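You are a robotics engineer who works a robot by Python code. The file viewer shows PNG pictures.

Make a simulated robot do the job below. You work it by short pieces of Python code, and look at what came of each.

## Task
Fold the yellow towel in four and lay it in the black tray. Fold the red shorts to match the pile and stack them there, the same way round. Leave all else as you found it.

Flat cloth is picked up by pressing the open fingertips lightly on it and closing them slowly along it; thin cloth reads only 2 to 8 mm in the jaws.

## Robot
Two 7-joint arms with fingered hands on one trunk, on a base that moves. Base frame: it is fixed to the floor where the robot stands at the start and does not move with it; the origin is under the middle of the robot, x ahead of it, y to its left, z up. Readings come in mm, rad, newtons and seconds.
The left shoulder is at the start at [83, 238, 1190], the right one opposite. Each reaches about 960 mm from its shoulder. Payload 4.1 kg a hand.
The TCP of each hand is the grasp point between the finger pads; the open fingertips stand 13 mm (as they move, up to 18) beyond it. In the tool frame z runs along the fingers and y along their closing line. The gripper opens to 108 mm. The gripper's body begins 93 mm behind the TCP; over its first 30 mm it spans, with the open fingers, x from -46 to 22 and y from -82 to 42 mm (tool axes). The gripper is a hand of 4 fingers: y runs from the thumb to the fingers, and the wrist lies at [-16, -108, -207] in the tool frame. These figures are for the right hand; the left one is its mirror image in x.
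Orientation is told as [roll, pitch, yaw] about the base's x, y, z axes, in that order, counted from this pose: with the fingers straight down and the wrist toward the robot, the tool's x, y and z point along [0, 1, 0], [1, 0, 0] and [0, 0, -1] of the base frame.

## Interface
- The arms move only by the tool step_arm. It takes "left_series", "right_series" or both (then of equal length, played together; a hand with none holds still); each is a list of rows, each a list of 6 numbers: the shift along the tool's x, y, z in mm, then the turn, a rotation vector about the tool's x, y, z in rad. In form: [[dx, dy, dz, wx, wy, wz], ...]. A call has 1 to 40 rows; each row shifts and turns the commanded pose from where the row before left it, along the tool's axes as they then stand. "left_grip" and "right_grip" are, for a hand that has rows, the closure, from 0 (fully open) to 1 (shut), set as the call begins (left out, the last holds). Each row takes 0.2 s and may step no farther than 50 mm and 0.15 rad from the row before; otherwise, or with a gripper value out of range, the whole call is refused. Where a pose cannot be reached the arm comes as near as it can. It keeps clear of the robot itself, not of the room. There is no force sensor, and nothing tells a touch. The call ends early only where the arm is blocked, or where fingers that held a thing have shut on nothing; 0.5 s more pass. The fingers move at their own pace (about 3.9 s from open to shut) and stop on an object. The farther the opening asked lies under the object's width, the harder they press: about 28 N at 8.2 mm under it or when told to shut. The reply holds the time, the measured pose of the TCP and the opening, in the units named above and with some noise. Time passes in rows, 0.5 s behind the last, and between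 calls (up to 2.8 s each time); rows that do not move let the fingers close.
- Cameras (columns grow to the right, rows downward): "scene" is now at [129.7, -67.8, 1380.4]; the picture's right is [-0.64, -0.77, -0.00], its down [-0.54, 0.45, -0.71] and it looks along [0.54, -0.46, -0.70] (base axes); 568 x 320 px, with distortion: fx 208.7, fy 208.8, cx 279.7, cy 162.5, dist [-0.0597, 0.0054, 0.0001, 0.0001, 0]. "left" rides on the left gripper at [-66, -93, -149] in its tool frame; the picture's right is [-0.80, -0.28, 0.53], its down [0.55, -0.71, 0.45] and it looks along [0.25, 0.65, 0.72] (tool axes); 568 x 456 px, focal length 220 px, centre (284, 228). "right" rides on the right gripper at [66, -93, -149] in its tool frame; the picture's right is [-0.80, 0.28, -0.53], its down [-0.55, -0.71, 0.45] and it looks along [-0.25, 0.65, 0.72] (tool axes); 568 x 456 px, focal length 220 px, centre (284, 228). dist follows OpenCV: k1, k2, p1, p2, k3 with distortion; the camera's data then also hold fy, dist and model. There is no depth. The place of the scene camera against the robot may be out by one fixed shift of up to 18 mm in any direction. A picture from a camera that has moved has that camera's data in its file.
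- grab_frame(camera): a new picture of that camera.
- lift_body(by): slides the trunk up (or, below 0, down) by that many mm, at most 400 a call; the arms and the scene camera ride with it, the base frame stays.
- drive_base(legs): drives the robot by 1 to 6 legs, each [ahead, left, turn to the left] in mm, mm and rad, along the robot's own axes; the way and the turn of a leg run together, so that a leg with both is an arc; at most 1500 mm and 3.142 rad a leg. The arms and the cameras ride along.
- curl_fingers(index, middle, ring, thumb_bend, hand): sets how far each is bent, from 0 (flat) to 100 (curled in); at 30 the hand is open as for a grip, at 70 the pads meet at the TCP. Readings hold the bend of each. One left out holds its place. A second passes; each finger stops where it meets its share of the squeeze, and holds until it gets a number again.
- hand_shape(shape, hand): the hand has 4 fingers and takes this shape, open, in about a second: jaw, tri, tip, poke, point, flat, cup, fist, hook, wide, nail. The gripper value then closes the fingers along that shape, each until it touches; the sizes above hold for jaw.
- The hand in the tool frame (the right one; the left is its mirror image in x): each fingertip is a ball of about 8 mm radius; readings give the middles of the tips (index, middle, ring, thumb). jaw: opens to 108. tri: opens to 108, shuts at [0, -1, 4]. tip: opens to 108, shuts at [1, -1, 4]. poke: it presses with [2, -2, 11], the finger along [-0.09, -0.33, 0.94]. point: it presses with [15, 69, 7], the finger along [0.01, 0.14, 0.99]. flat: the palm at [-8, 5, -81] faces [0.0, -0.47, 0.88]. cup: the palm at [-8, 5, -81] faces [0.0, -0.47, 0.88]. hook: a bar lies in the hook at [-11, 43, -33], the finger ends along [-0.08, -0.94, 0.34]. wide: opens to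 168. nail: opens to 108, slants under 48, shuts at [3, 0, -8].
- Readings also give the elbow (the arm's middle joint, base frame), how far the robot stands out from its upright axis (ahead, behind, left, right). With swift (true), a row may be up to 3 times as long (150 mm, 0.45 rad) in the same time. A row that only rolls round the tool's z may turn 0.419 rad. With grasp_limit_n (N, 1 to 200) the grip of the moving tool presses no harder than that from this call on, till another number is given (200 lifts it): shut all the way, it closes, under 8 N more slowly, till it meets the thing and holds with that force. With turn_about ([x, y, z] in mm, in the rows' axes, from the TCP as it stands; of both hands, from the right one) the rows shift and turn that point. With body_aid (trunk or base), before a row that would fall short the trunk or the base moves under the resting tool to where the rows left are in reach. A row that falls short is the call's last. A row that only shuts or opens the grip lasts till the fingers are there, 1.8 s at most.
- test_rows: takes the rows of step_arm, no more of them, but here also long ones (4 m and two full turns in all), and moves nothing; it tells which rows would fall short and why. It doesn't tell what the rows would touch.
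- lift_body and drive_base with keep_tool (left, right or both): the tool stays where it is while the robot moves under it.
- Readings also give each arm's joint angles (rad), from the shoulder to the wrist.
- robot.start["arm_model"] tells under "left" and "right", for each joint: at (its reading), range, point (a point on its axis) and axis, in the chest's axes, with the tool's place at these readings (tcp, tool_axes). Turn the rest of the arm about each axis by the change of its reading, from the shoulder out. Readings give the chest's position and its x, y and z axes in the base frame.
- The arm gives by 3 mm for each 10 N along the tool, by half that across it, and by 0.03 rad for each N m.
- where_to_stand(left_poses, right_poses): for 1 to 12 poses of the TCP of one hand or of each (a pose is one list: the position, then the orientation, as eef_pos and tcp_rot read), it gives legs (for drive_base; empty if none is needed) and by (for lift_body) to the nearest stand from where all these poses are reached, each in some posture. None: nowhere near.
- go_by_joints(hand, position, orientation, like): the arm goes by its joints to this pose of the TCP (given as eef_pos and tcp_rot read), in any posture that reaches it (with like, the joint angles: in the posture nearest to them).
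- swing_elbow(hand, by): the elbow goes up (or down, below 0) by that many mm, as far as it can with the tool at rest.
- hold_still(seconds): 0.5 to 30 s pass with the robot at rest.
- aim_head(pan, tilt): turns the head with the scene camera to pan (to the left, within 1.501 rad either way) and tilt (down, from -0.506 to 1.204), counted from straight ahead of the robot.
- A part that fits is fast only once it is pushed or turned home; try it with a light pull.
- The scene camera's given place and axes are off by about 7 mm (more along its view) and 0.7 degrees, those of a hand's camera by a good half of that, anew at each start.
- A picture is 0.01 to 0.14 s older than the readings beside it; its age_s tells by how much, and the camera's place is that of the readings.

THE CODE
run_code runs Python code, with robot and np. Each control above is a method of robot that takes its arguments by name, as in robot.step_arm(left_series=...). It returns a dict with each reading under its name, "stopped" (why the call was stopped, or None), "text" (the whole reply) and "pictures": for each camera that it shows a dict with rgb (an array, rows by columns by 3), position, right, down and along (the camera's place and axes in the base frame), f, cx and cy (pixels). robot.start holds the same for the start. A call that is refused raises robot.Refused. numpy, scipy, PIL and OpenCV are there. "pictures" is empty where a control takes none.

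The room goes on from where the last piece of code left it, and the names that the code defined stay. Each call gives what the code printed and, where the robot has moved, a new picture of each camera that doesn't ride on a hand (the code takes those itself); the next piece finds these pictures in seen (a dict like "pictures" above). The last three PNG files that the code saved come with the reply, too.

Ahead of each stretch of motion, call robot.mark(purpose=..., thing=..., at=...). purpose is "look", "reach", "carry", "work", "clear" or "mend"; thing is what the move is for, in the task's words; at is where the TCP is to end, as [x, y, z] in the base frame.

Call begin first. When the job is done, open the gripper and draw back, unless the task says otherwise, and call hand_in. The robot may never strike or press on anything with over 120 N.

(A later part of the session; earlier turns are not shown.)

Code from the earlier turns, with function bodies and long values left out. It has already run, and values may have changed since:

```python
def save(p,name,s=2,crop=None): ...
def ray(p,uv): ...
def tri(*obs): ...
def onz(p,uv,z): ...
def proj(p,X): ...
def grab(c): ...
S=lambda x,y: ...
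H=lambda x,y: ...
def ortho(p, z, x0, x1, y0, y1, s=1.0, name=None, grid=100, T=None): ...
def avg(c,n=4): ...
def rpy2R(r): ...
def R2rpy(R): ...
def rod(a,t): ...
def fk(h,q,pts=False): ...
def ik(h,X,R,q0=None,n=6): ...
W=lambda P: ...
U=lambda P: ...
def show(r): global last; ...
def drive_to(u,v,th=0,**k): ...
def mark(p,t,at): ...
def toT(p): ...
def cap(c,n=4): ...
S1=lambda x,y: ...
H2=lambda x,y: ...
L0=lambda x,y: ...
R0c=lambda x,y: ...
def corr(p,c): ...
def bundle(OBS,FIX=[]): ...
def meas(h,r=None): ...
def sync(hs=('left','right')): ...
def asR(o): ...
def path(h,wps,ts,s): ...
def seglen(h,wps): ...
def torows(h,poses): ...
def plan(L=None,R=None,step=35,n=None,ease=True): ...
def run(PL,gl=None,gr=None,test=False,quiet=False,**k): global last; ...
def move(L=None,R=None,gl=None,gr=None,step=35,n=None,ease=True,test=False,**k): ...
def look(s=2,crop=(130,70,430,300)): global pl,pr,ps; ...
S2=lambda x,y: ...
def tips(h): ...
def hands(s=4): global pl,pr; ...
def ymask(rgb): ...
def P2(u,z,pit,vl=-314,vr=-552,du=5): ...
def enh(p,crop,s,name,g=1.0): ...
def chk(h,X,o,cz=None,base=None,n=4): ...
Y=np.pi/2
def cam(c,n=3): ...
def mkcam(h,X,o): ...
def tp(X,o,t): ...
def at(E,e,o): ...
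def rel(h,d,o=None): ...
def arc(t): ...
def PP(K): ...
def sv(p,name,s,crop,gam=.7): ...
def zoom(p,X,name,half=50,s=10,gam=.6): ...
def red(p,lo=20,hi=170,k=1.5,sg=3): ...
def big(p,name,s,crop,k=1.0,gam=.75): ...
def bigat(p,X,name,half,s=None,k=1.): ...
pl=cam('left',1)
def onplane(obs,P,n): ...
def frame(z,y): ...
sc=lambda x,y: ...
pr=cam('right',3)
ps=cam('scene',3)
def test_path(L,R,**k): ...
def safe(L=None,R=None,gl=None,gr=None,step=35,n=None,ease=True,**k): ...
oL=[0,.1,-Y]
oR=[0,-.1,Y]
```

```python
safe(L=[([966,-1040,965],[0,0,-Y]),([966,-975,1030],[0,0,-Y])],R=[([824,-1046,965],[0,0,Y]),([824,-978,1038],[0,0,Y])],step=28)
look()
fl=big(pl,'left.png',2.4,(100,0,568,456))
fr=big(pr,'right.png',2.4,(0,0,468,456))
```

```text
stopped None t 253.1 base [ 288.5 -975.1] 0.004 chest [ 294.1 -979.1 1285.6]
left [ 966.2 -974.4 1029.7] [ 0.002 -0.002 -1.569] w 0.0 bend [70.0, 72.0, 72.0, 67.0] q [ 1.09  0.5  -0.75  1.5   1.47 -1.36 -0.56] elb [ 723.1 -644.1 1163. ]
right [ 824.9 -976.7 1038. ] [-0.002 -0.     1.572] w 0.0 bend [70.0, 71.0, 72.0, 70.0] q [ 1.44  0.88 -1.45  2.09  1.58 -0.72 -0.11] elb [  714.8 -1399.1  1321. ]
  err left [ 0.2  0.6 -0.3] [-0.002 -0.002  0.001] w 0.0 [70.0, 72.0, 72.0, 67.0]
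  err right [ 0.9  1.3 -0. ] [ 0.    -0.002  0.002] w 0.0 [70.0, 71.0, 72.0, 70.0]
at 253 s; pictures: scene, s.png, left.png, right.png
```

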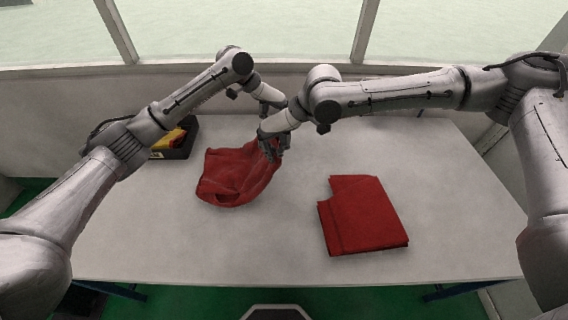

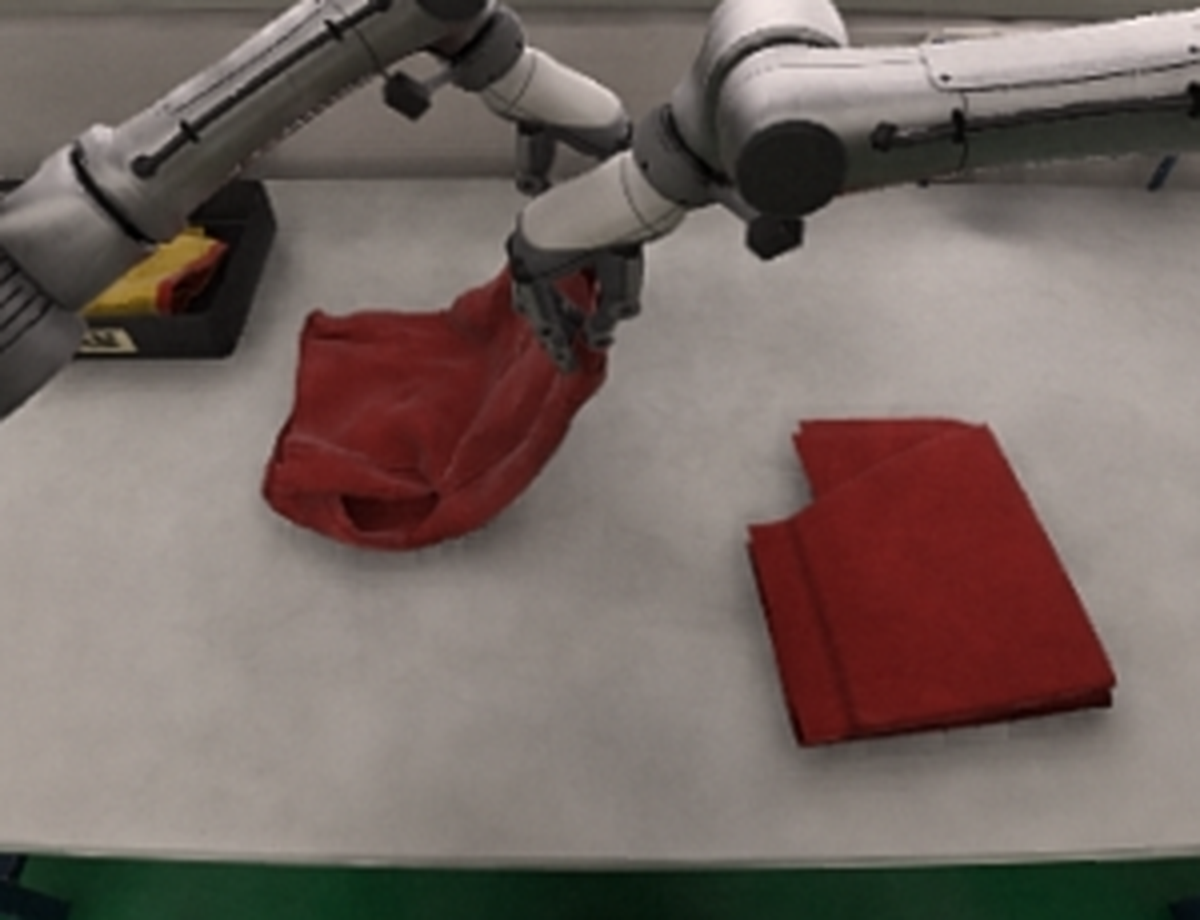

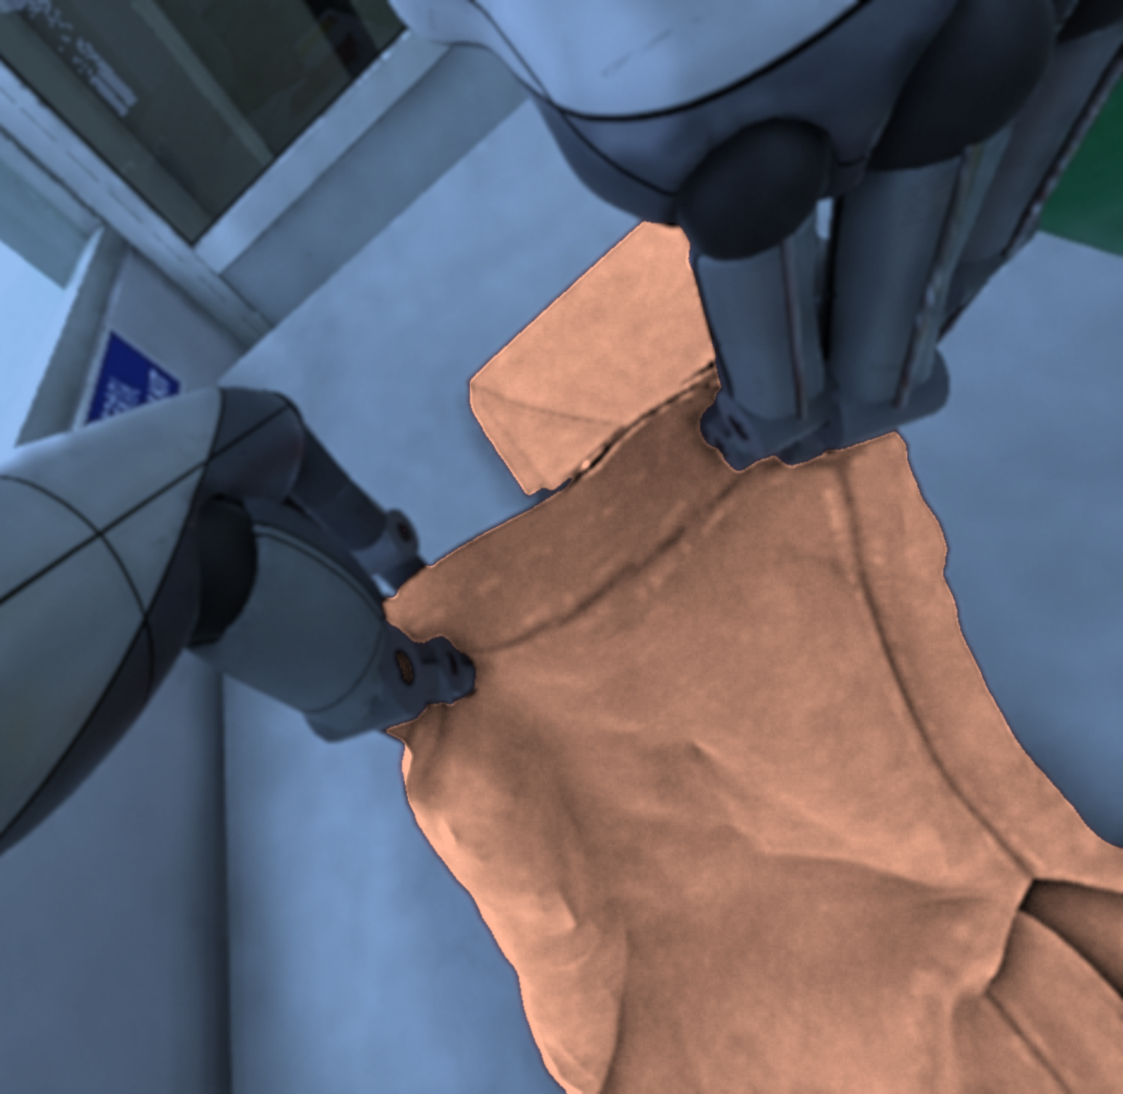

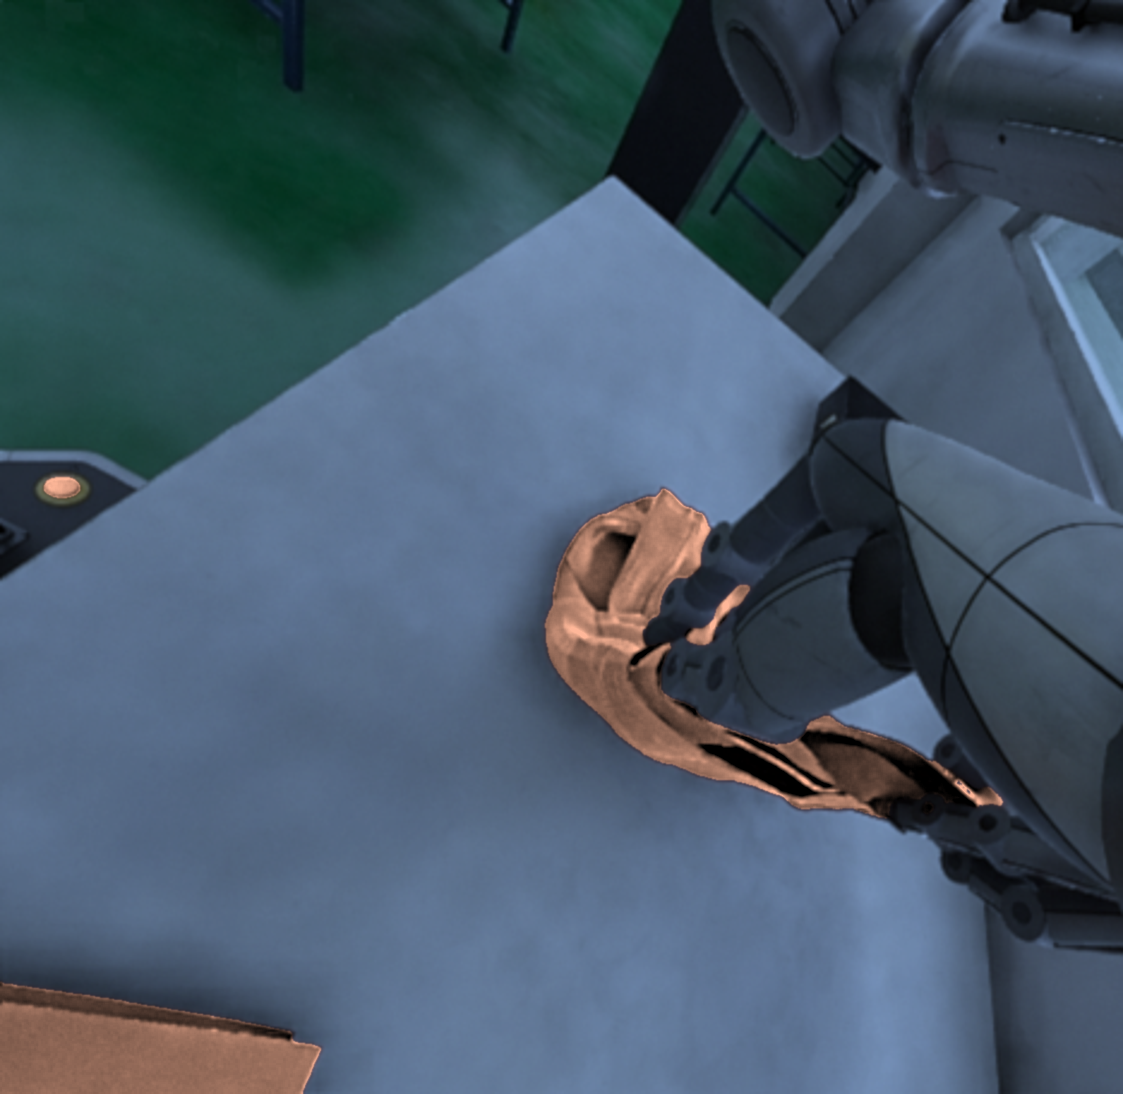

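```python
ortho(red(ps,k=1),825,600,1250,-1200,-500,1.8,'s.png',50)
f=big(pr,'right.png',6,(215,190,435,370))
f2=big(ps,'left.png',10,(185,120,300,220))
```

```text
at 253 s; pictures: s.png, right.png, left.png
```

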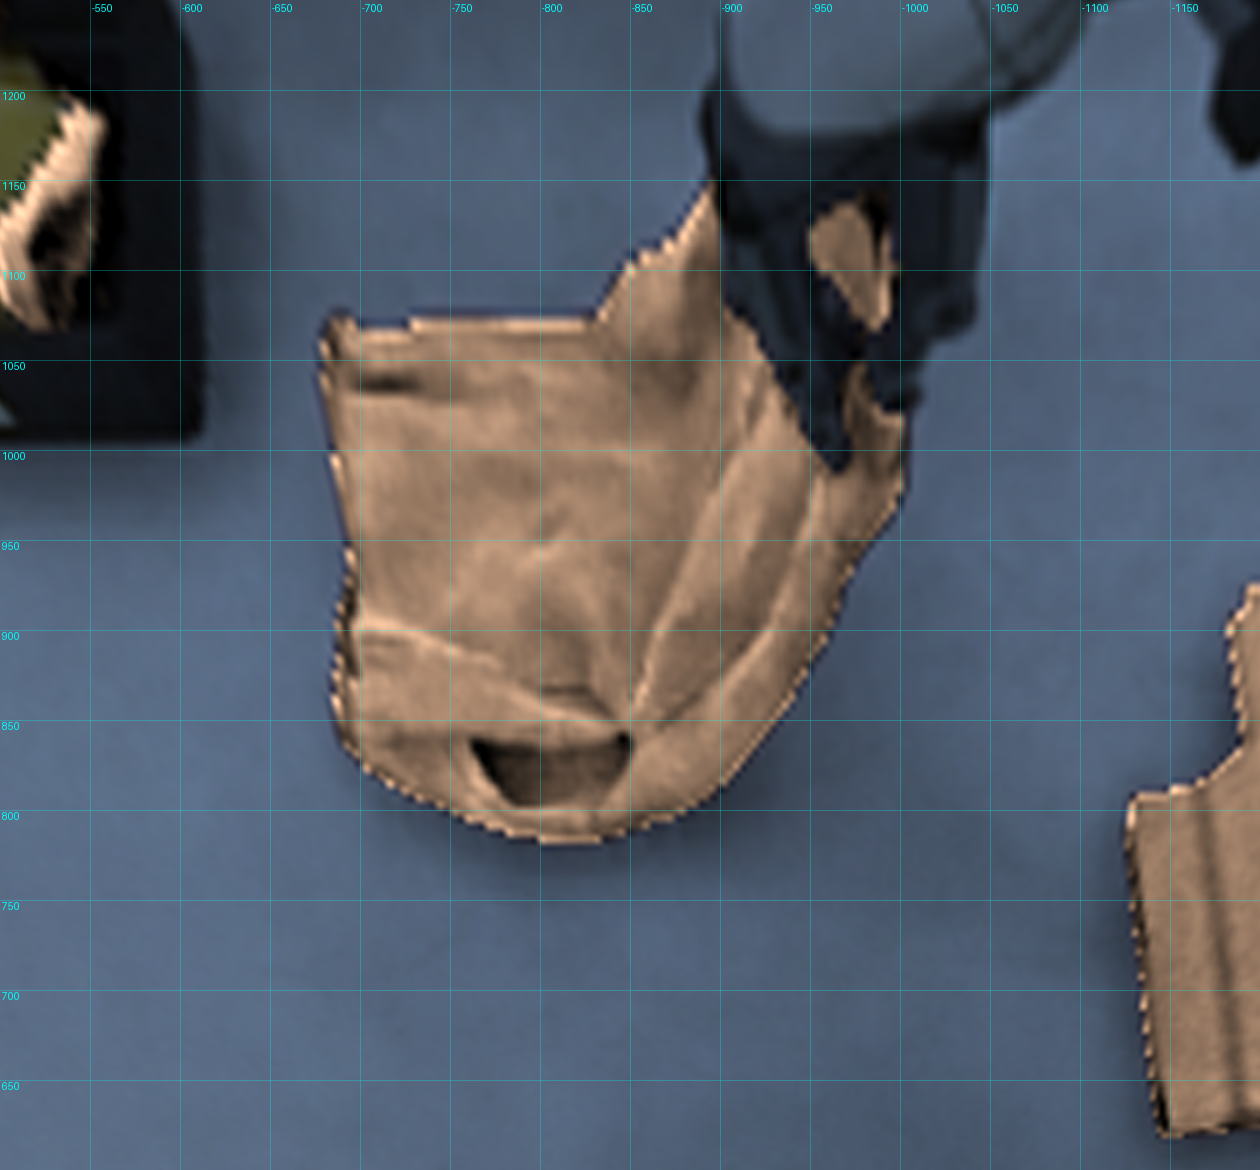

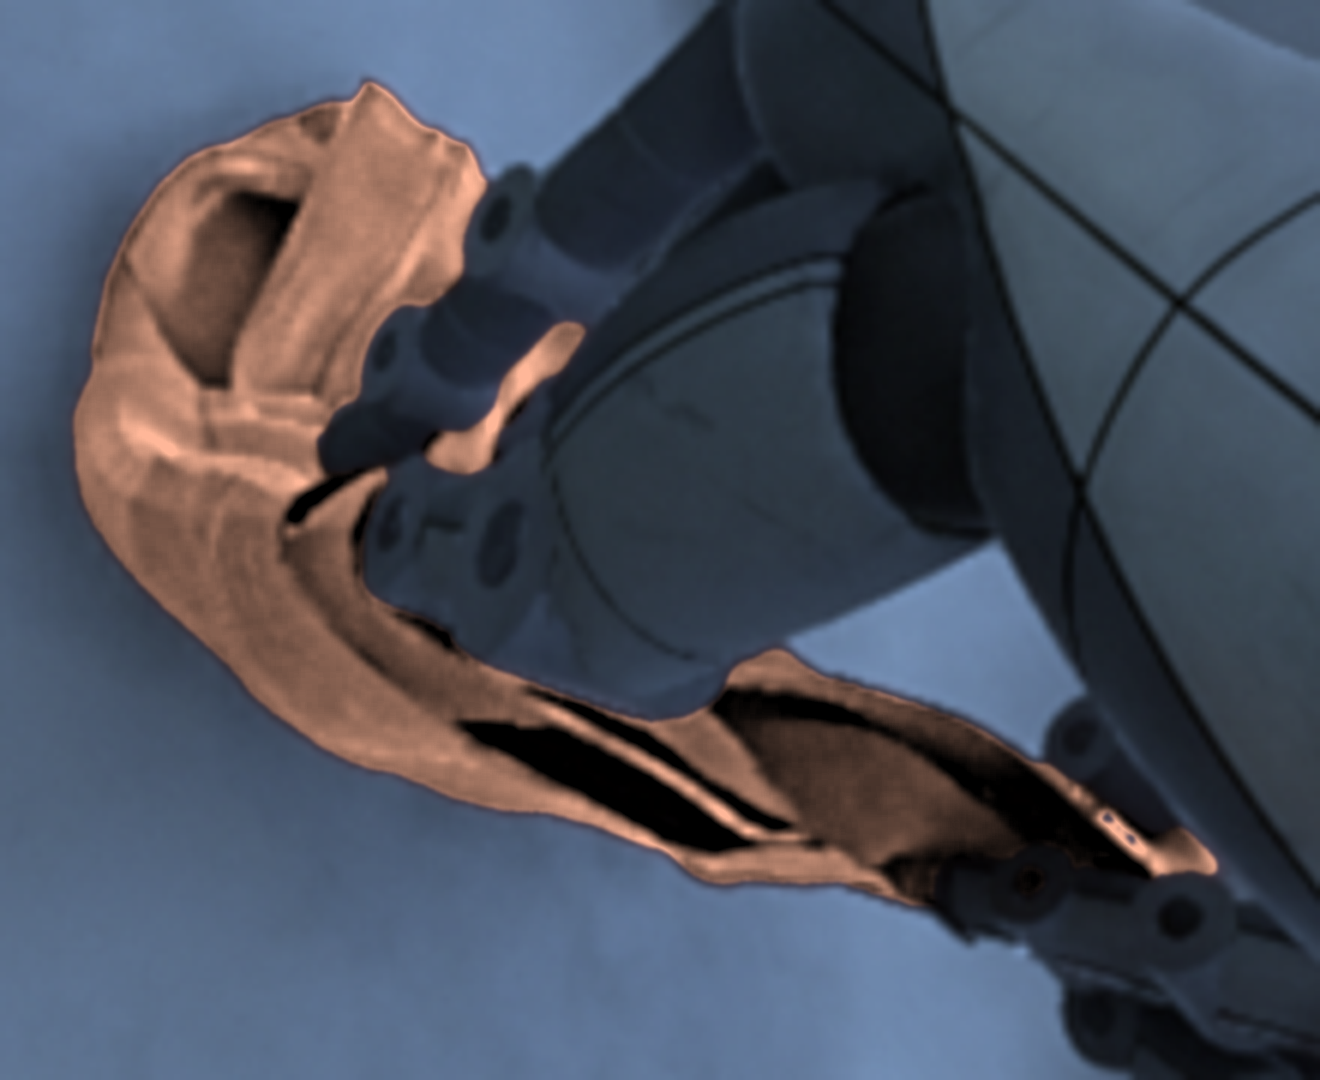

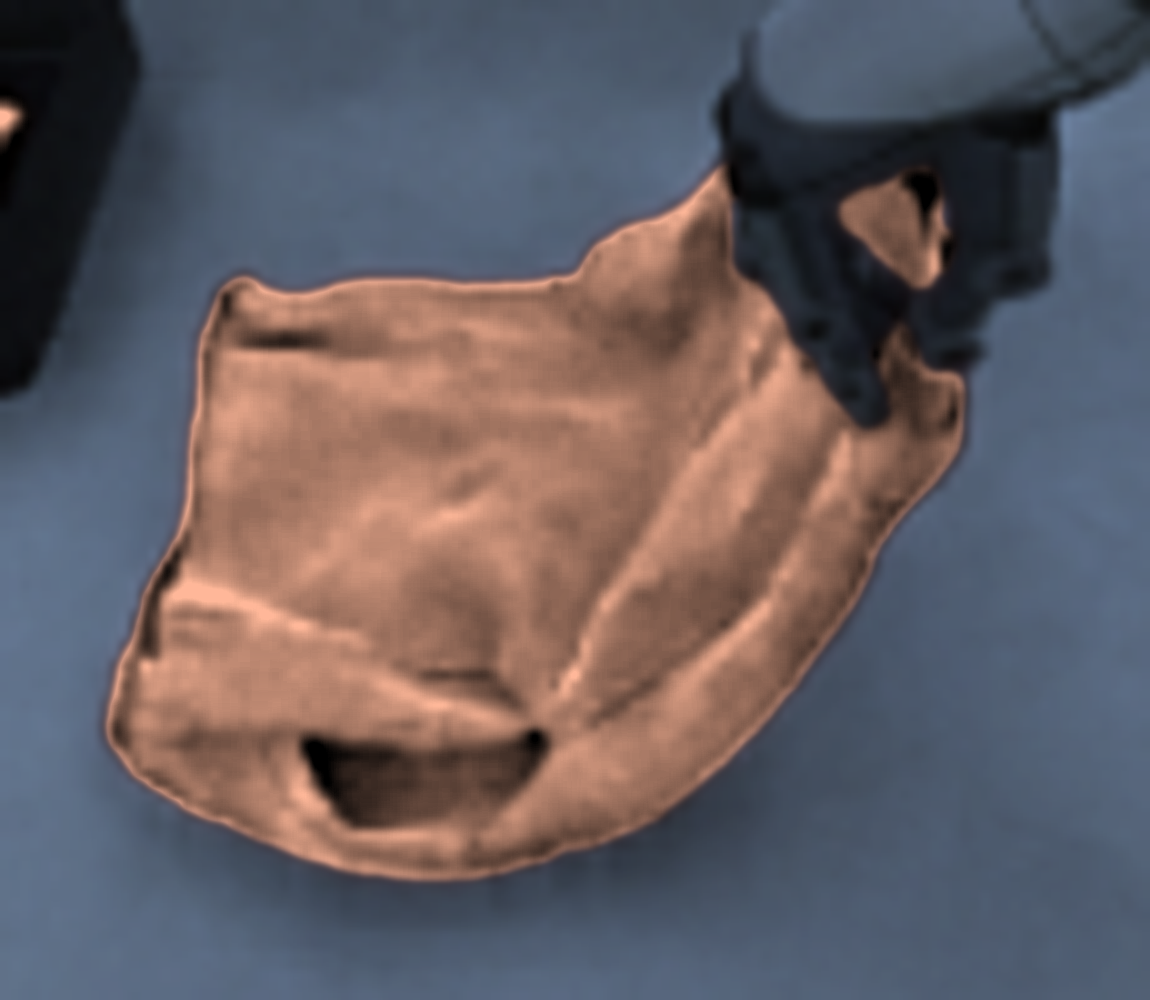

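```python
mark('work','red shorts',[812,-660,865])
safe(L=[([962,-890,1035],[0,-.1,-Y]),([958,-805,1008],[0,-.2,-Y]),([955,-735,955],[0,-.3,-Y])],R=[([820,-890,1042],[0,.05,Y]),([816,-805,1015],[0,.1,Y]),([812,-733,960],[0,.15,Y])],step=28)
look()
fl=big(pl,'left.png',2.4,(100,0,568,456))
fr=big(pr,'right.png',2.4,(0,0,468,456))
```

```text
stopped None t 257.0 base [ 288.5 -975. ] 0.006 chest [ 293.8 -976.2 1284.3]
left [ 955.5 -735.2  955. ] [ 0.    -0.304 -1.571] w 0.0 bend [70.0, 72.0, 72.0, 67.0] q [ 0.74  0.77 -0.42  1.36  1.83 -1.42 -1.16] elb [ 627.2 -515.4 1112. ]
right [ 812.4 -731.4  960.1] [0.003 0.145 1.575] w 0.0 bend [70.0, 71.0, 72.0, 71.0] q [ 1.54  0.17 -1.55  1.52  1.46 -0.8   0.11] elb [  754.7 -1136.5  1271. ]
  err left [ 0.5 -0.2 -0. ] [-0.004  0.    -0.001] w 0.0 [70.0, 72.0, 72.0, 67.0]
  err right [0.4 1.6 0.1] [0.005 0.003 0.003] w 0.0 [70.0, 71.0, 72.0, 71.0]
at 257 s; pictures: scene, s.png, left.png, right.png
```

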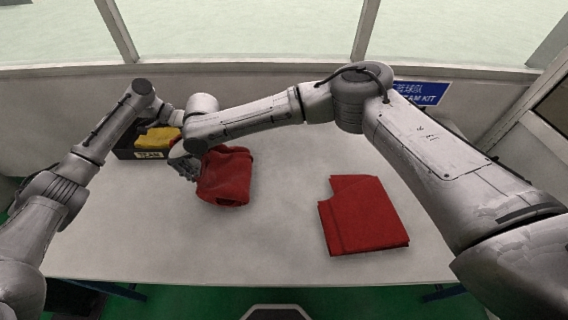

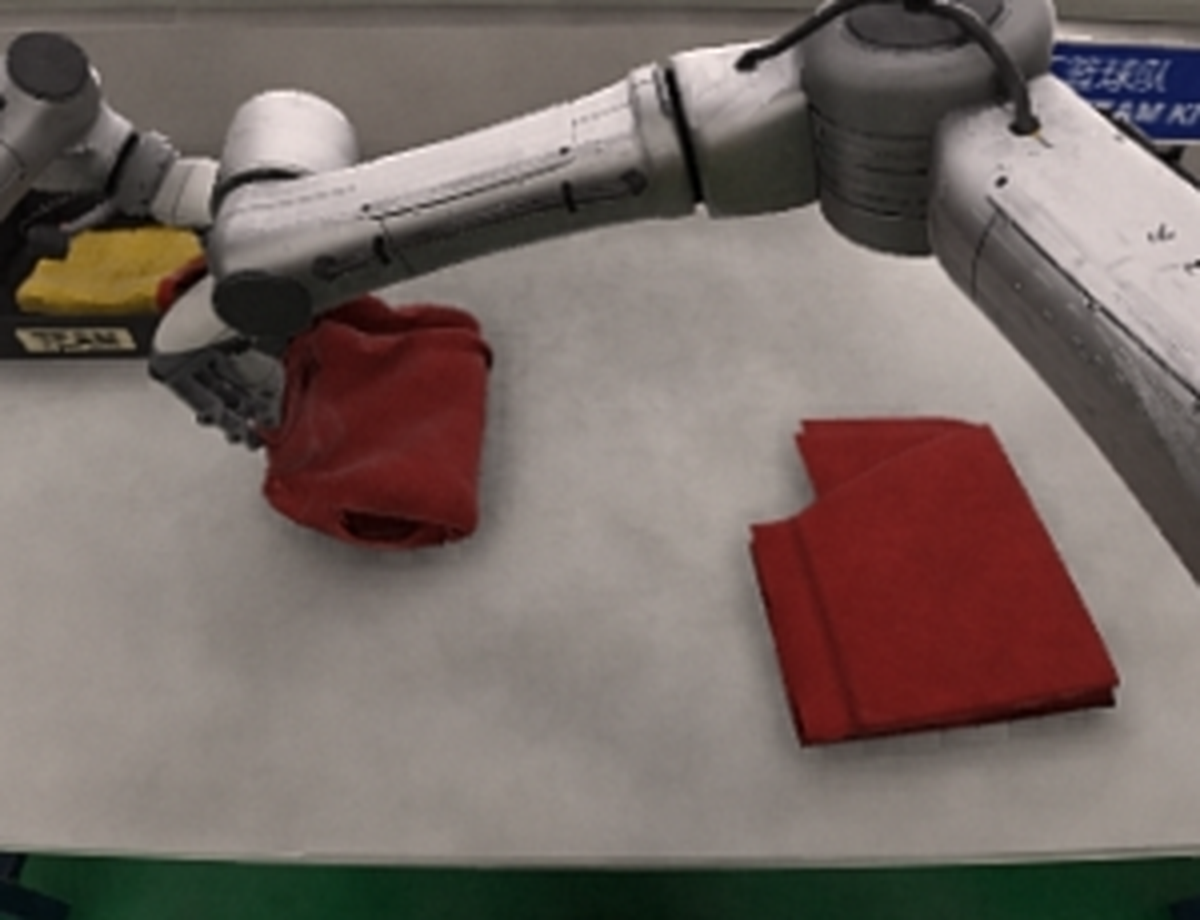

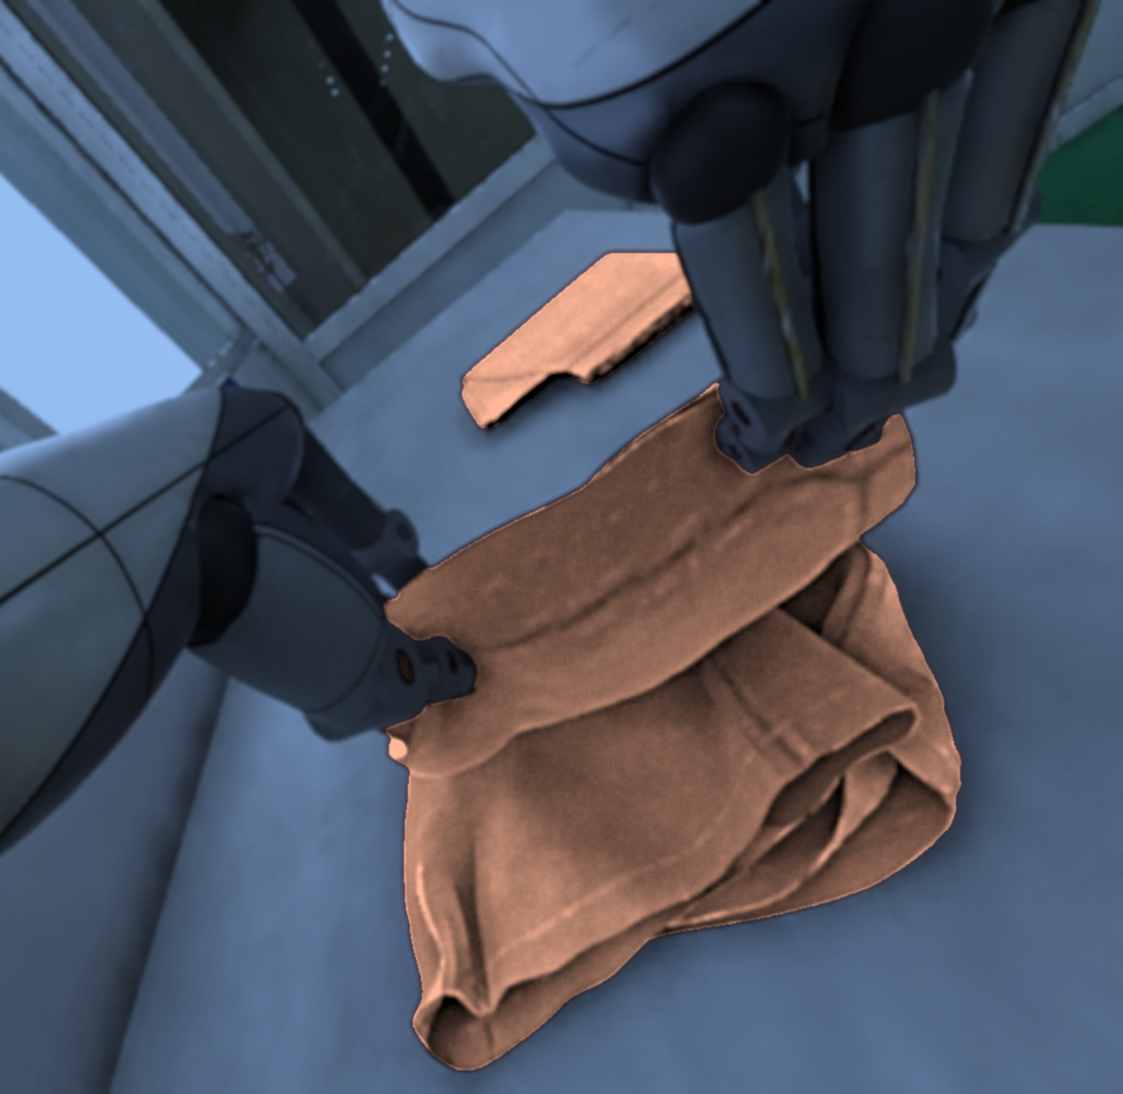

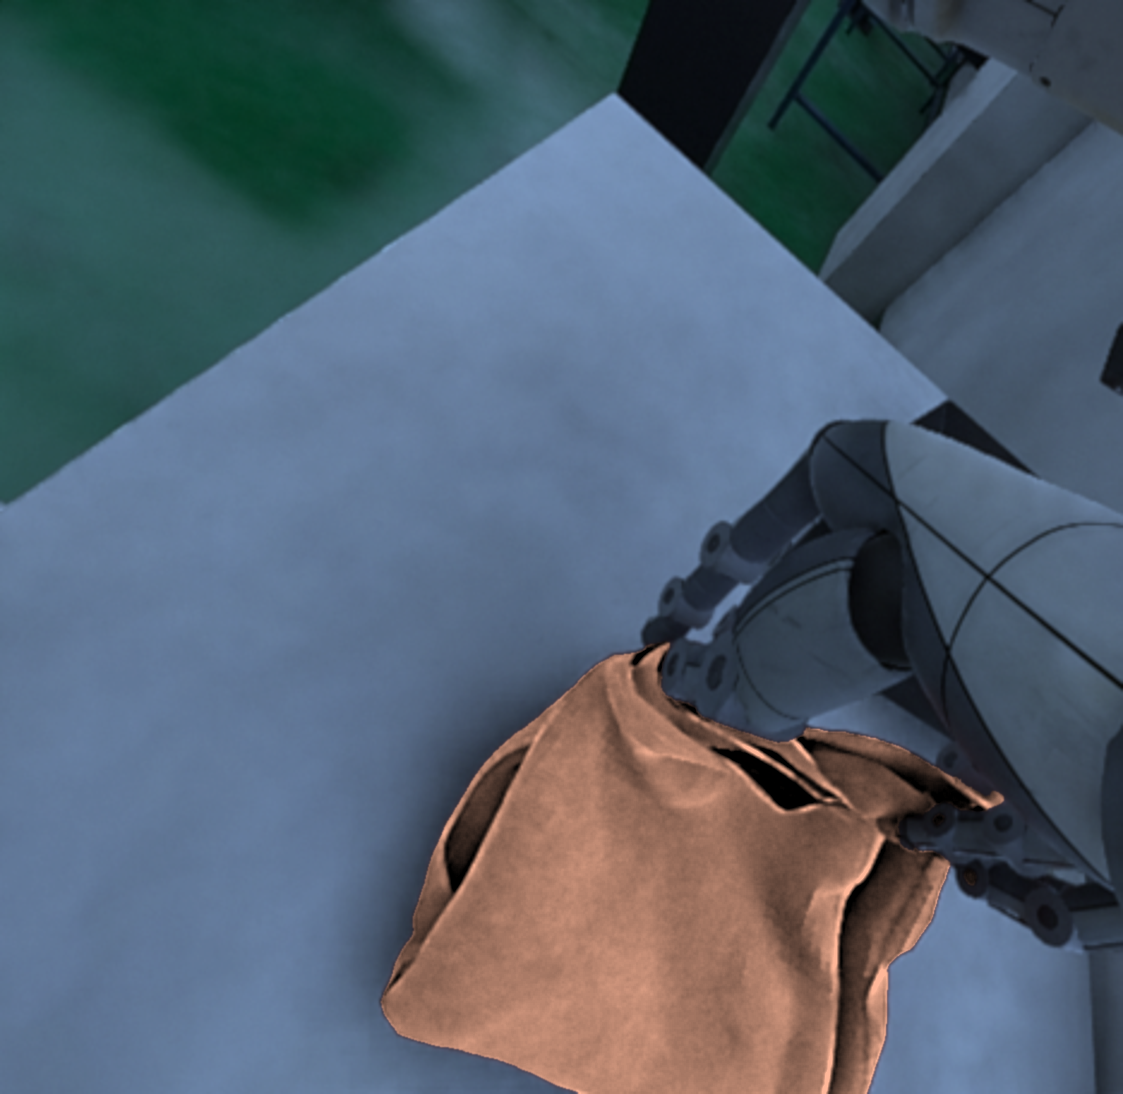

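```python
print([onz(*fl(*a),812) for a in [(955,800),(650,938),(465,1070)]])
safe(L=[([954,-688,902],[0,-.38,-Y]),([953,-662,852],[0,-.45,-Y])],R=[([811,-684,905],[0,.2,Y]),([810,-655,853],[0,.25,Y])],step=22)
look()
ortho(red(ps,k=1),830,600,1250,-1200,-500,1.8,'s.png',50)
fl=big(pl,'left.png',2.4,(100,0,568,456))
fr=big(pr,'right.png',2.4,(0,0,468,456))
```

```text
[array([ 839.1, -684.6,  812. ]), array([ 960.3, -681.5,  812. ]), array([1055.8, -664.1,  812. ])]
Traceback (most recent call last):
  File "code103", line 2, in <module>
    safe(L=[([954,-688,902],[0,-.38,-Y]),([953,-662,852],[0,-.45,-Y])],R=[([811,-684,905],[0,.2,Y]),([810,-655,853],[0,.25,Y])],step=22)
    ~~~~^^^^^^^^^^^^^^^^^^^^^^^^^^^^^^^^^^^^^^^^^^^^^^^^^^^^^^^^^^^^^^^^^^^^^^^^^^^^^^^^^^^^^^^^^^^^^^^^^^^^^^^^^^^^^^^^^^^^^^^^^^^^^^^^
  File "code90", line 10, in safe
    if not t.startswith('every row'): raise Exception(t)
                                      ^^^^^^^^^^^^^^^^^^
Exception: right hand would fall short: row 8, 9 (row 8: the arm would meet the robot's body; short by 4.0 mm and 0.0 rad; the last pose is in reach with the trunk moved by -150.0 mm; with body_aid the robot looks for a place from which the rows are in reach)
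left fingertips at the last pose, as now bent (base frame): [[870.0, -762.0, 848.0], [892.0, -760.0, 849.0], [907.0, -760.0, 851.0], [880.0, -748.0, 843.0]]
right fingertips at the last pose, as now bent (base frame): [[728.0, -730.0, 847.0], [752.0, -734.0, 849.0], [765.0, -738.0, 855.0], [736.0, -742.0, 852.0]]
at 257 s; pictures: scene
```

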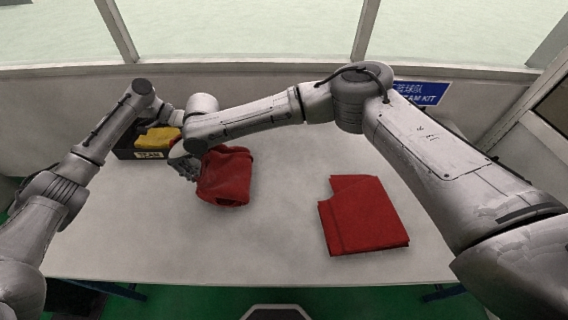

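```python
Lw=[([954,-688,902],[0,-.38,-Y]),([953,-662,852],[0,-.45,-Y])]
Rw=[([811,-684,905],[0,.1,Y]),([810,-655,853],[0,.05,Y])]
test_path(Lw+[([953,-648,852],[0,-.35,-Y]),([953,-605,856],[0,-.15,-Y])],Rw+[([810,-642,853],[0,0,Y]),([810,-603,856],[0,-.2,Y])],step=22)
```

```text
every row is in reach
left fingertips at the last pose, as now bent (base frame): [[876.0, -704.0, 851.0], [898.0, -703.0, 853.0], [913.0, -703.0, 855.0], [887.0, -690.0, 851.0]]
right fingertips at the last pose, as now bent (base frame): [[734.0, -676.0, 853.0], [758.0, -681.0, 853.0], [770.0, -687.0, 858.0], [742.0, -689.0, 852.0]]
at 257 s; pictures: scene
```

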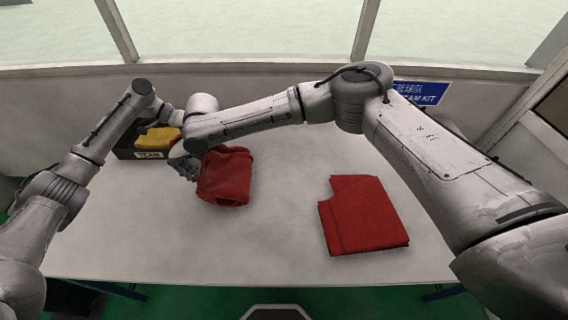

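```python
safe(Lw,Rw,step=22)
look()
ortho(red(ps,k=1),830,600,1250,-1200,-500,1.8,'s.png',50)
fl=big(pl,'left.png',2.4,(100,0,568,456))
fr=big(pr,'right.png',2.4,(0,0,468,456))
```

```text
stopped None t 259.3 base [ 288.5 -975. ] 0.006 chest [ 293.7 -975.4 1285.5]
left [ 954.6 -661.8  850.9] [-0.002 -0.455 -1.568] w 0.0 bend [69.0, 72.0, 72.0, 67.0] q [ 0.78  0.66 -0.36  0.74  1.9  -1.59 -1.69] elb [ 649.2 -552.3 1104. ]
right [ 810.2 -653.   853.4] [-0.002  0.052  1.574] w 0.0 bend [70.0, 71.0, 72.0, 71.0] q [ 1.38 -0.12 -1.6   1.1   1.44 -0.64 -0.08] elb [  710.1 -1056.7  1185. ]
  err left [ 1.6  0.2 -1.1] [-0.005  0.002  0.002] w 0.0 [69.0, 72.0, 72.0, 67.0]
  err right [0.2 2.  0.4] [-0.002 -0.002  0.004] w 0.0 [70.0, 71.0, 72.0, 71.0]
at 259 s; pictures: scene, s.png, left.png, right.png
```

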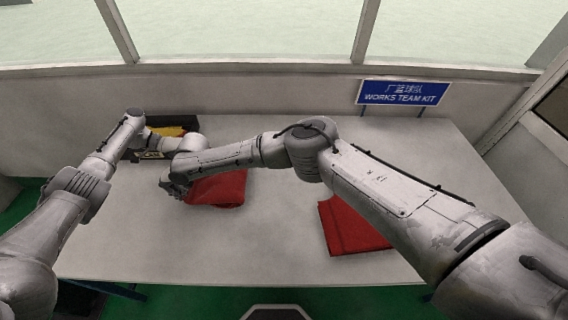

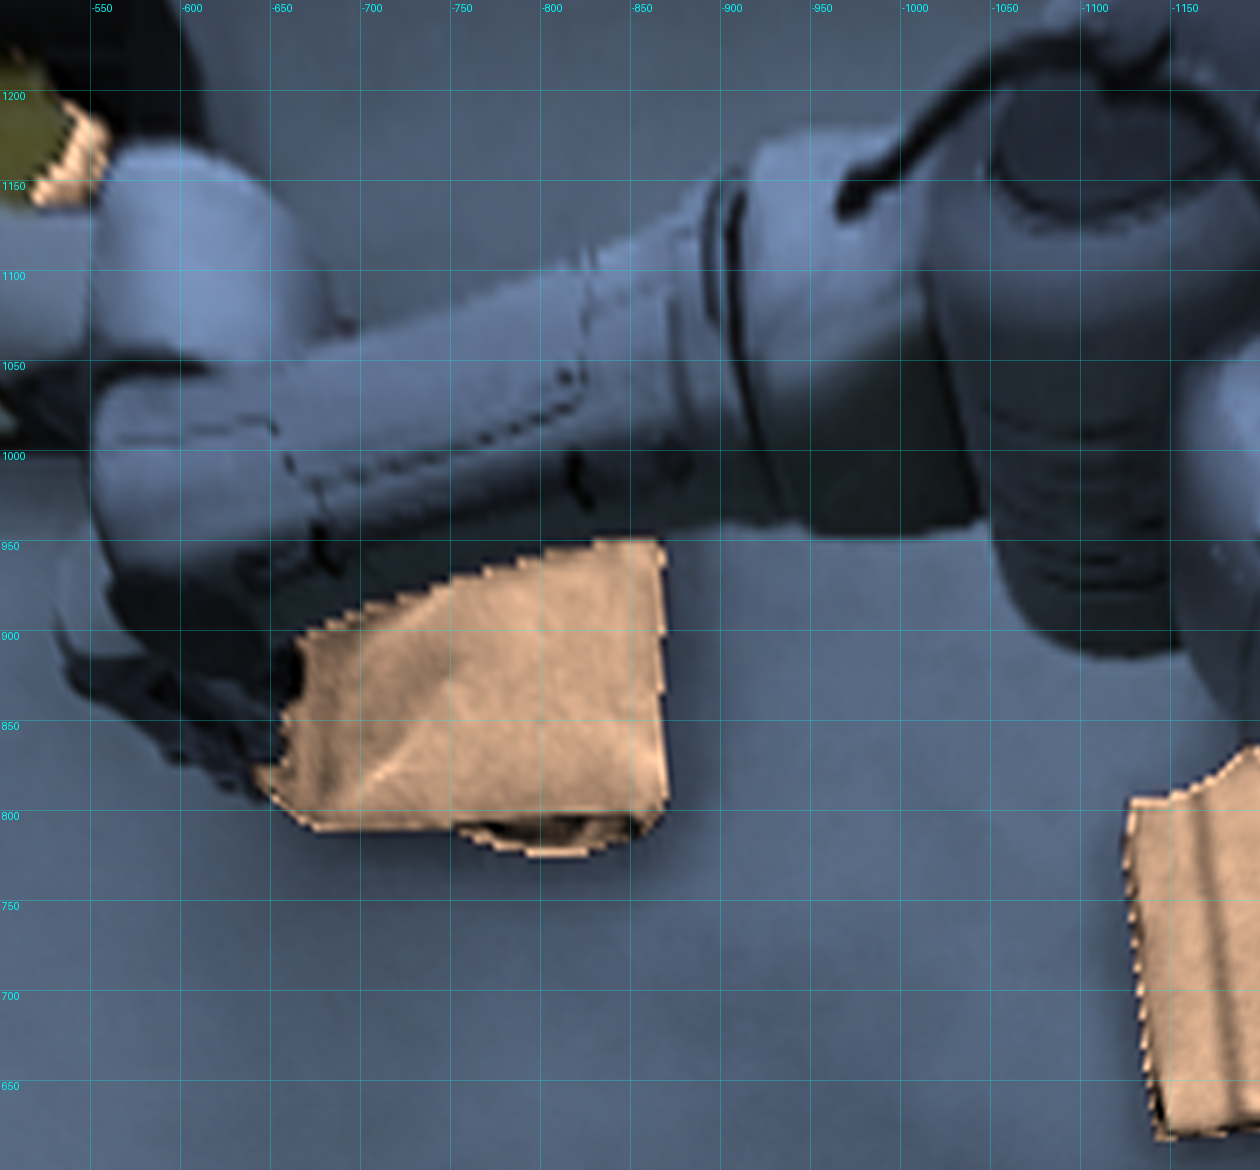

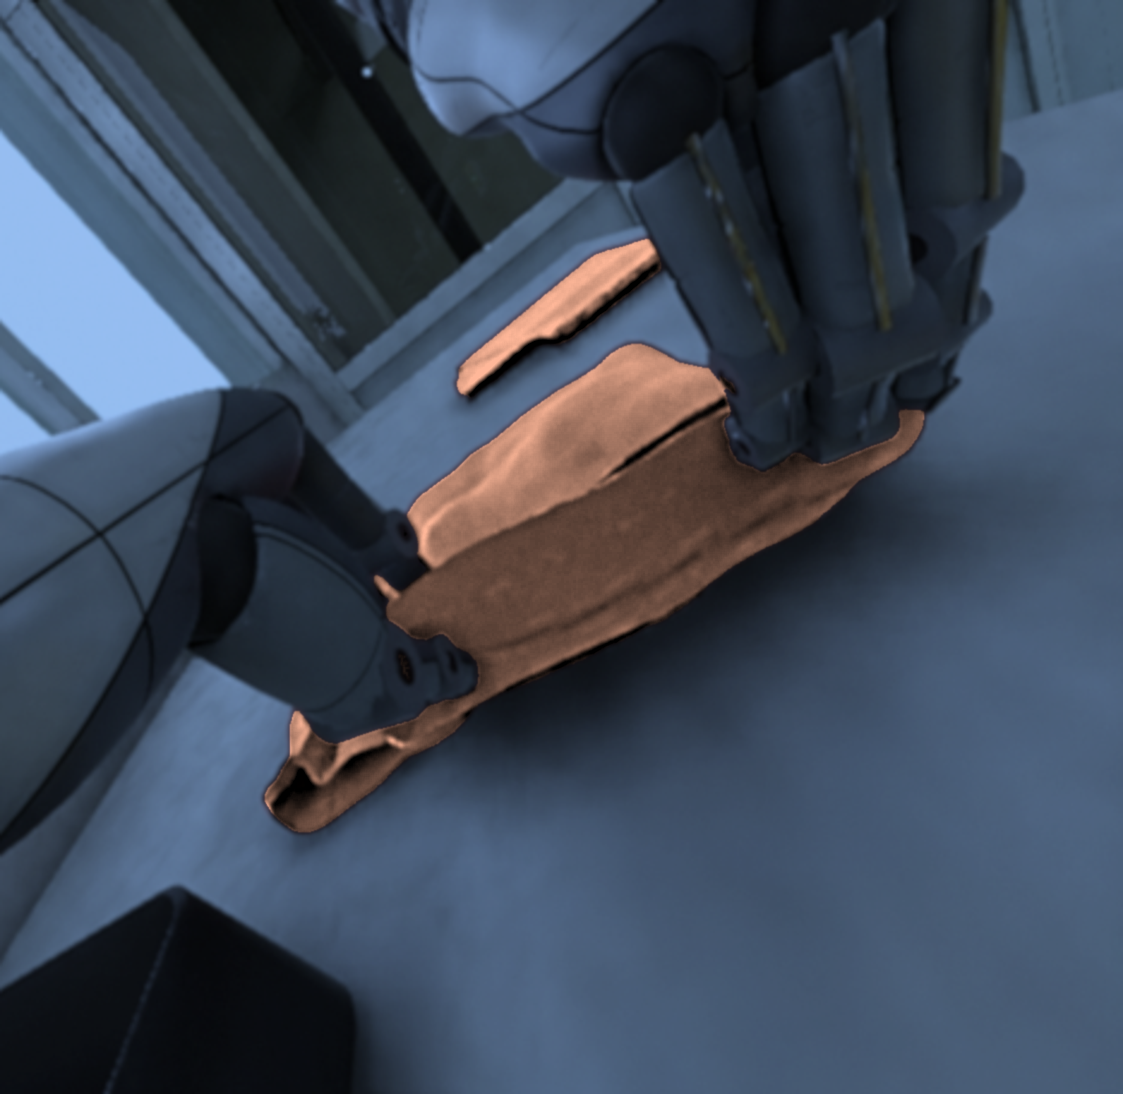

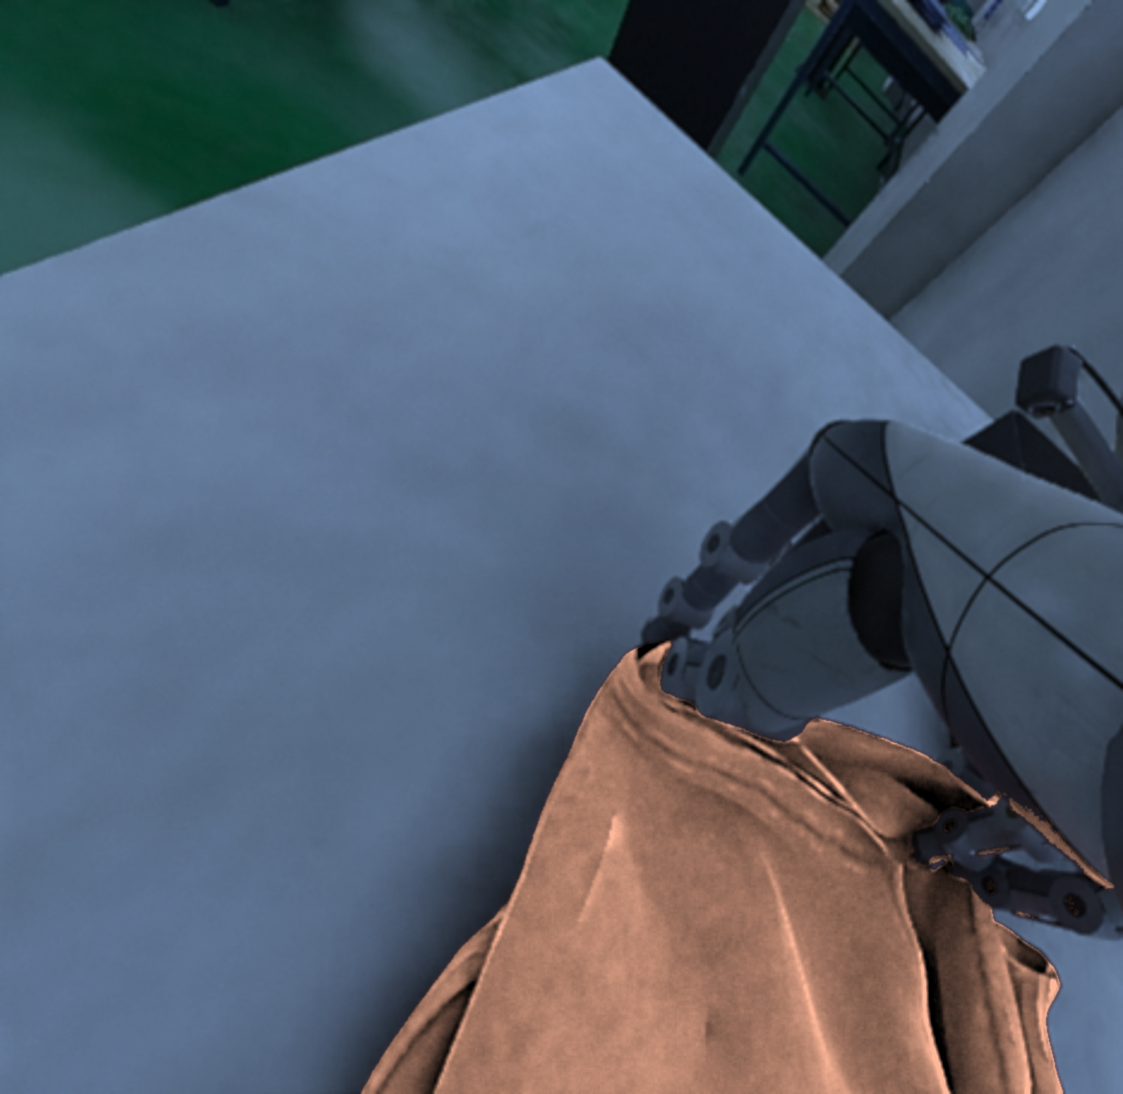

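```python
mark('clear','red shorts',[810,-610,900])
safe(L=[([951,-646,848],[0,-.3,-Y])],R=[([808,-640,848],[0,0,Y])],n=5,gl=.66,gr=.66,quiet=True)
safe(L=[([949,-603,851],[0,-.1,-Y]),([951,-615,895],[0,-.05,-Y])],R=[([806,-603,852],[0,-.2,Y]),([806,-615,895],[0,-.15,Y])],step=22,quiet=True)
mark('reach','red shorts',[815,-845,830])
safe(L=[([965,-700,925],[0,0,-Y]),([995,-835,915],[0,0,-Y])],R=[([808,-700,925],[0,-.05,Y]),([812,-835,915],[0,0,Y])],step=35,gl=.3,gr=.3)
look()
ortho(red(ps,k=1),830,600,1250,-1200,-500,1.8,'s.png',50)
fl=big(pl,'left.png',2.4,(100,0,568,456))
fr=big(pr,'right.png',2.4,(0,0,468,456))
```

```text
err left [ 1.2  0.2 -1.1] [-0.002  0.002 -0.001] w 39.3 [57.0, 56.0, 57.0, 55.0]
  err right [ 0.5  1.4 -0.6] [0.002 0.002 0.002] w 38.4 [57.0, 56.0, 56.0, 56.0]
  err left [ 0.8  0.  -1.2] [-0.001  0.002  0.   ] w 39.0 [57.0, 56.0, 57.0, 55.0]
  err right [ 0.6  1.7 -0.3] [ 0.004 -0.002 -0.001] w 38.4 [57.0, 56.0, 56.0, 56.0]
stopped None t 265.7 base [ 288.5 -975. ] 0.004 chest [ 294.1 -977.5 1285.7]
left [ 996.1 -835.5  915. ] [ 0.002 -0.002 -1.571] w 74.4 bend [42.0, 42.0, 42.0, 43.0] q [ 0.91  0.56 -0.66  1.28  1.49 -1.36 -0.97] elb [ 686.6 -602.7 1118. ]
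right [ 812.  -834.4  914.9] [-0.003 -0.004  1.573] w 74.4 bend [42.0, 42.0, 42.0, 42.0] q [ 1.35  0.45 -1.6   1.8   1.22 -0.61  0.14] elb [  752.  -1264.5  1228. ]
  err left [ 1.1 -0.5 -0. ] [-0.002 -0.002  0.   ] w 74.4 [42.0, 42.0, 42.0, 43.0]
  err right [-0.   0.6 -0.1] [ 0.004 -0.003  0.002] w 74.4 [42.0, 42.0, 42.0, 42.0]
at 266 s; pictures: scene, s.png, left.png, right.png
```

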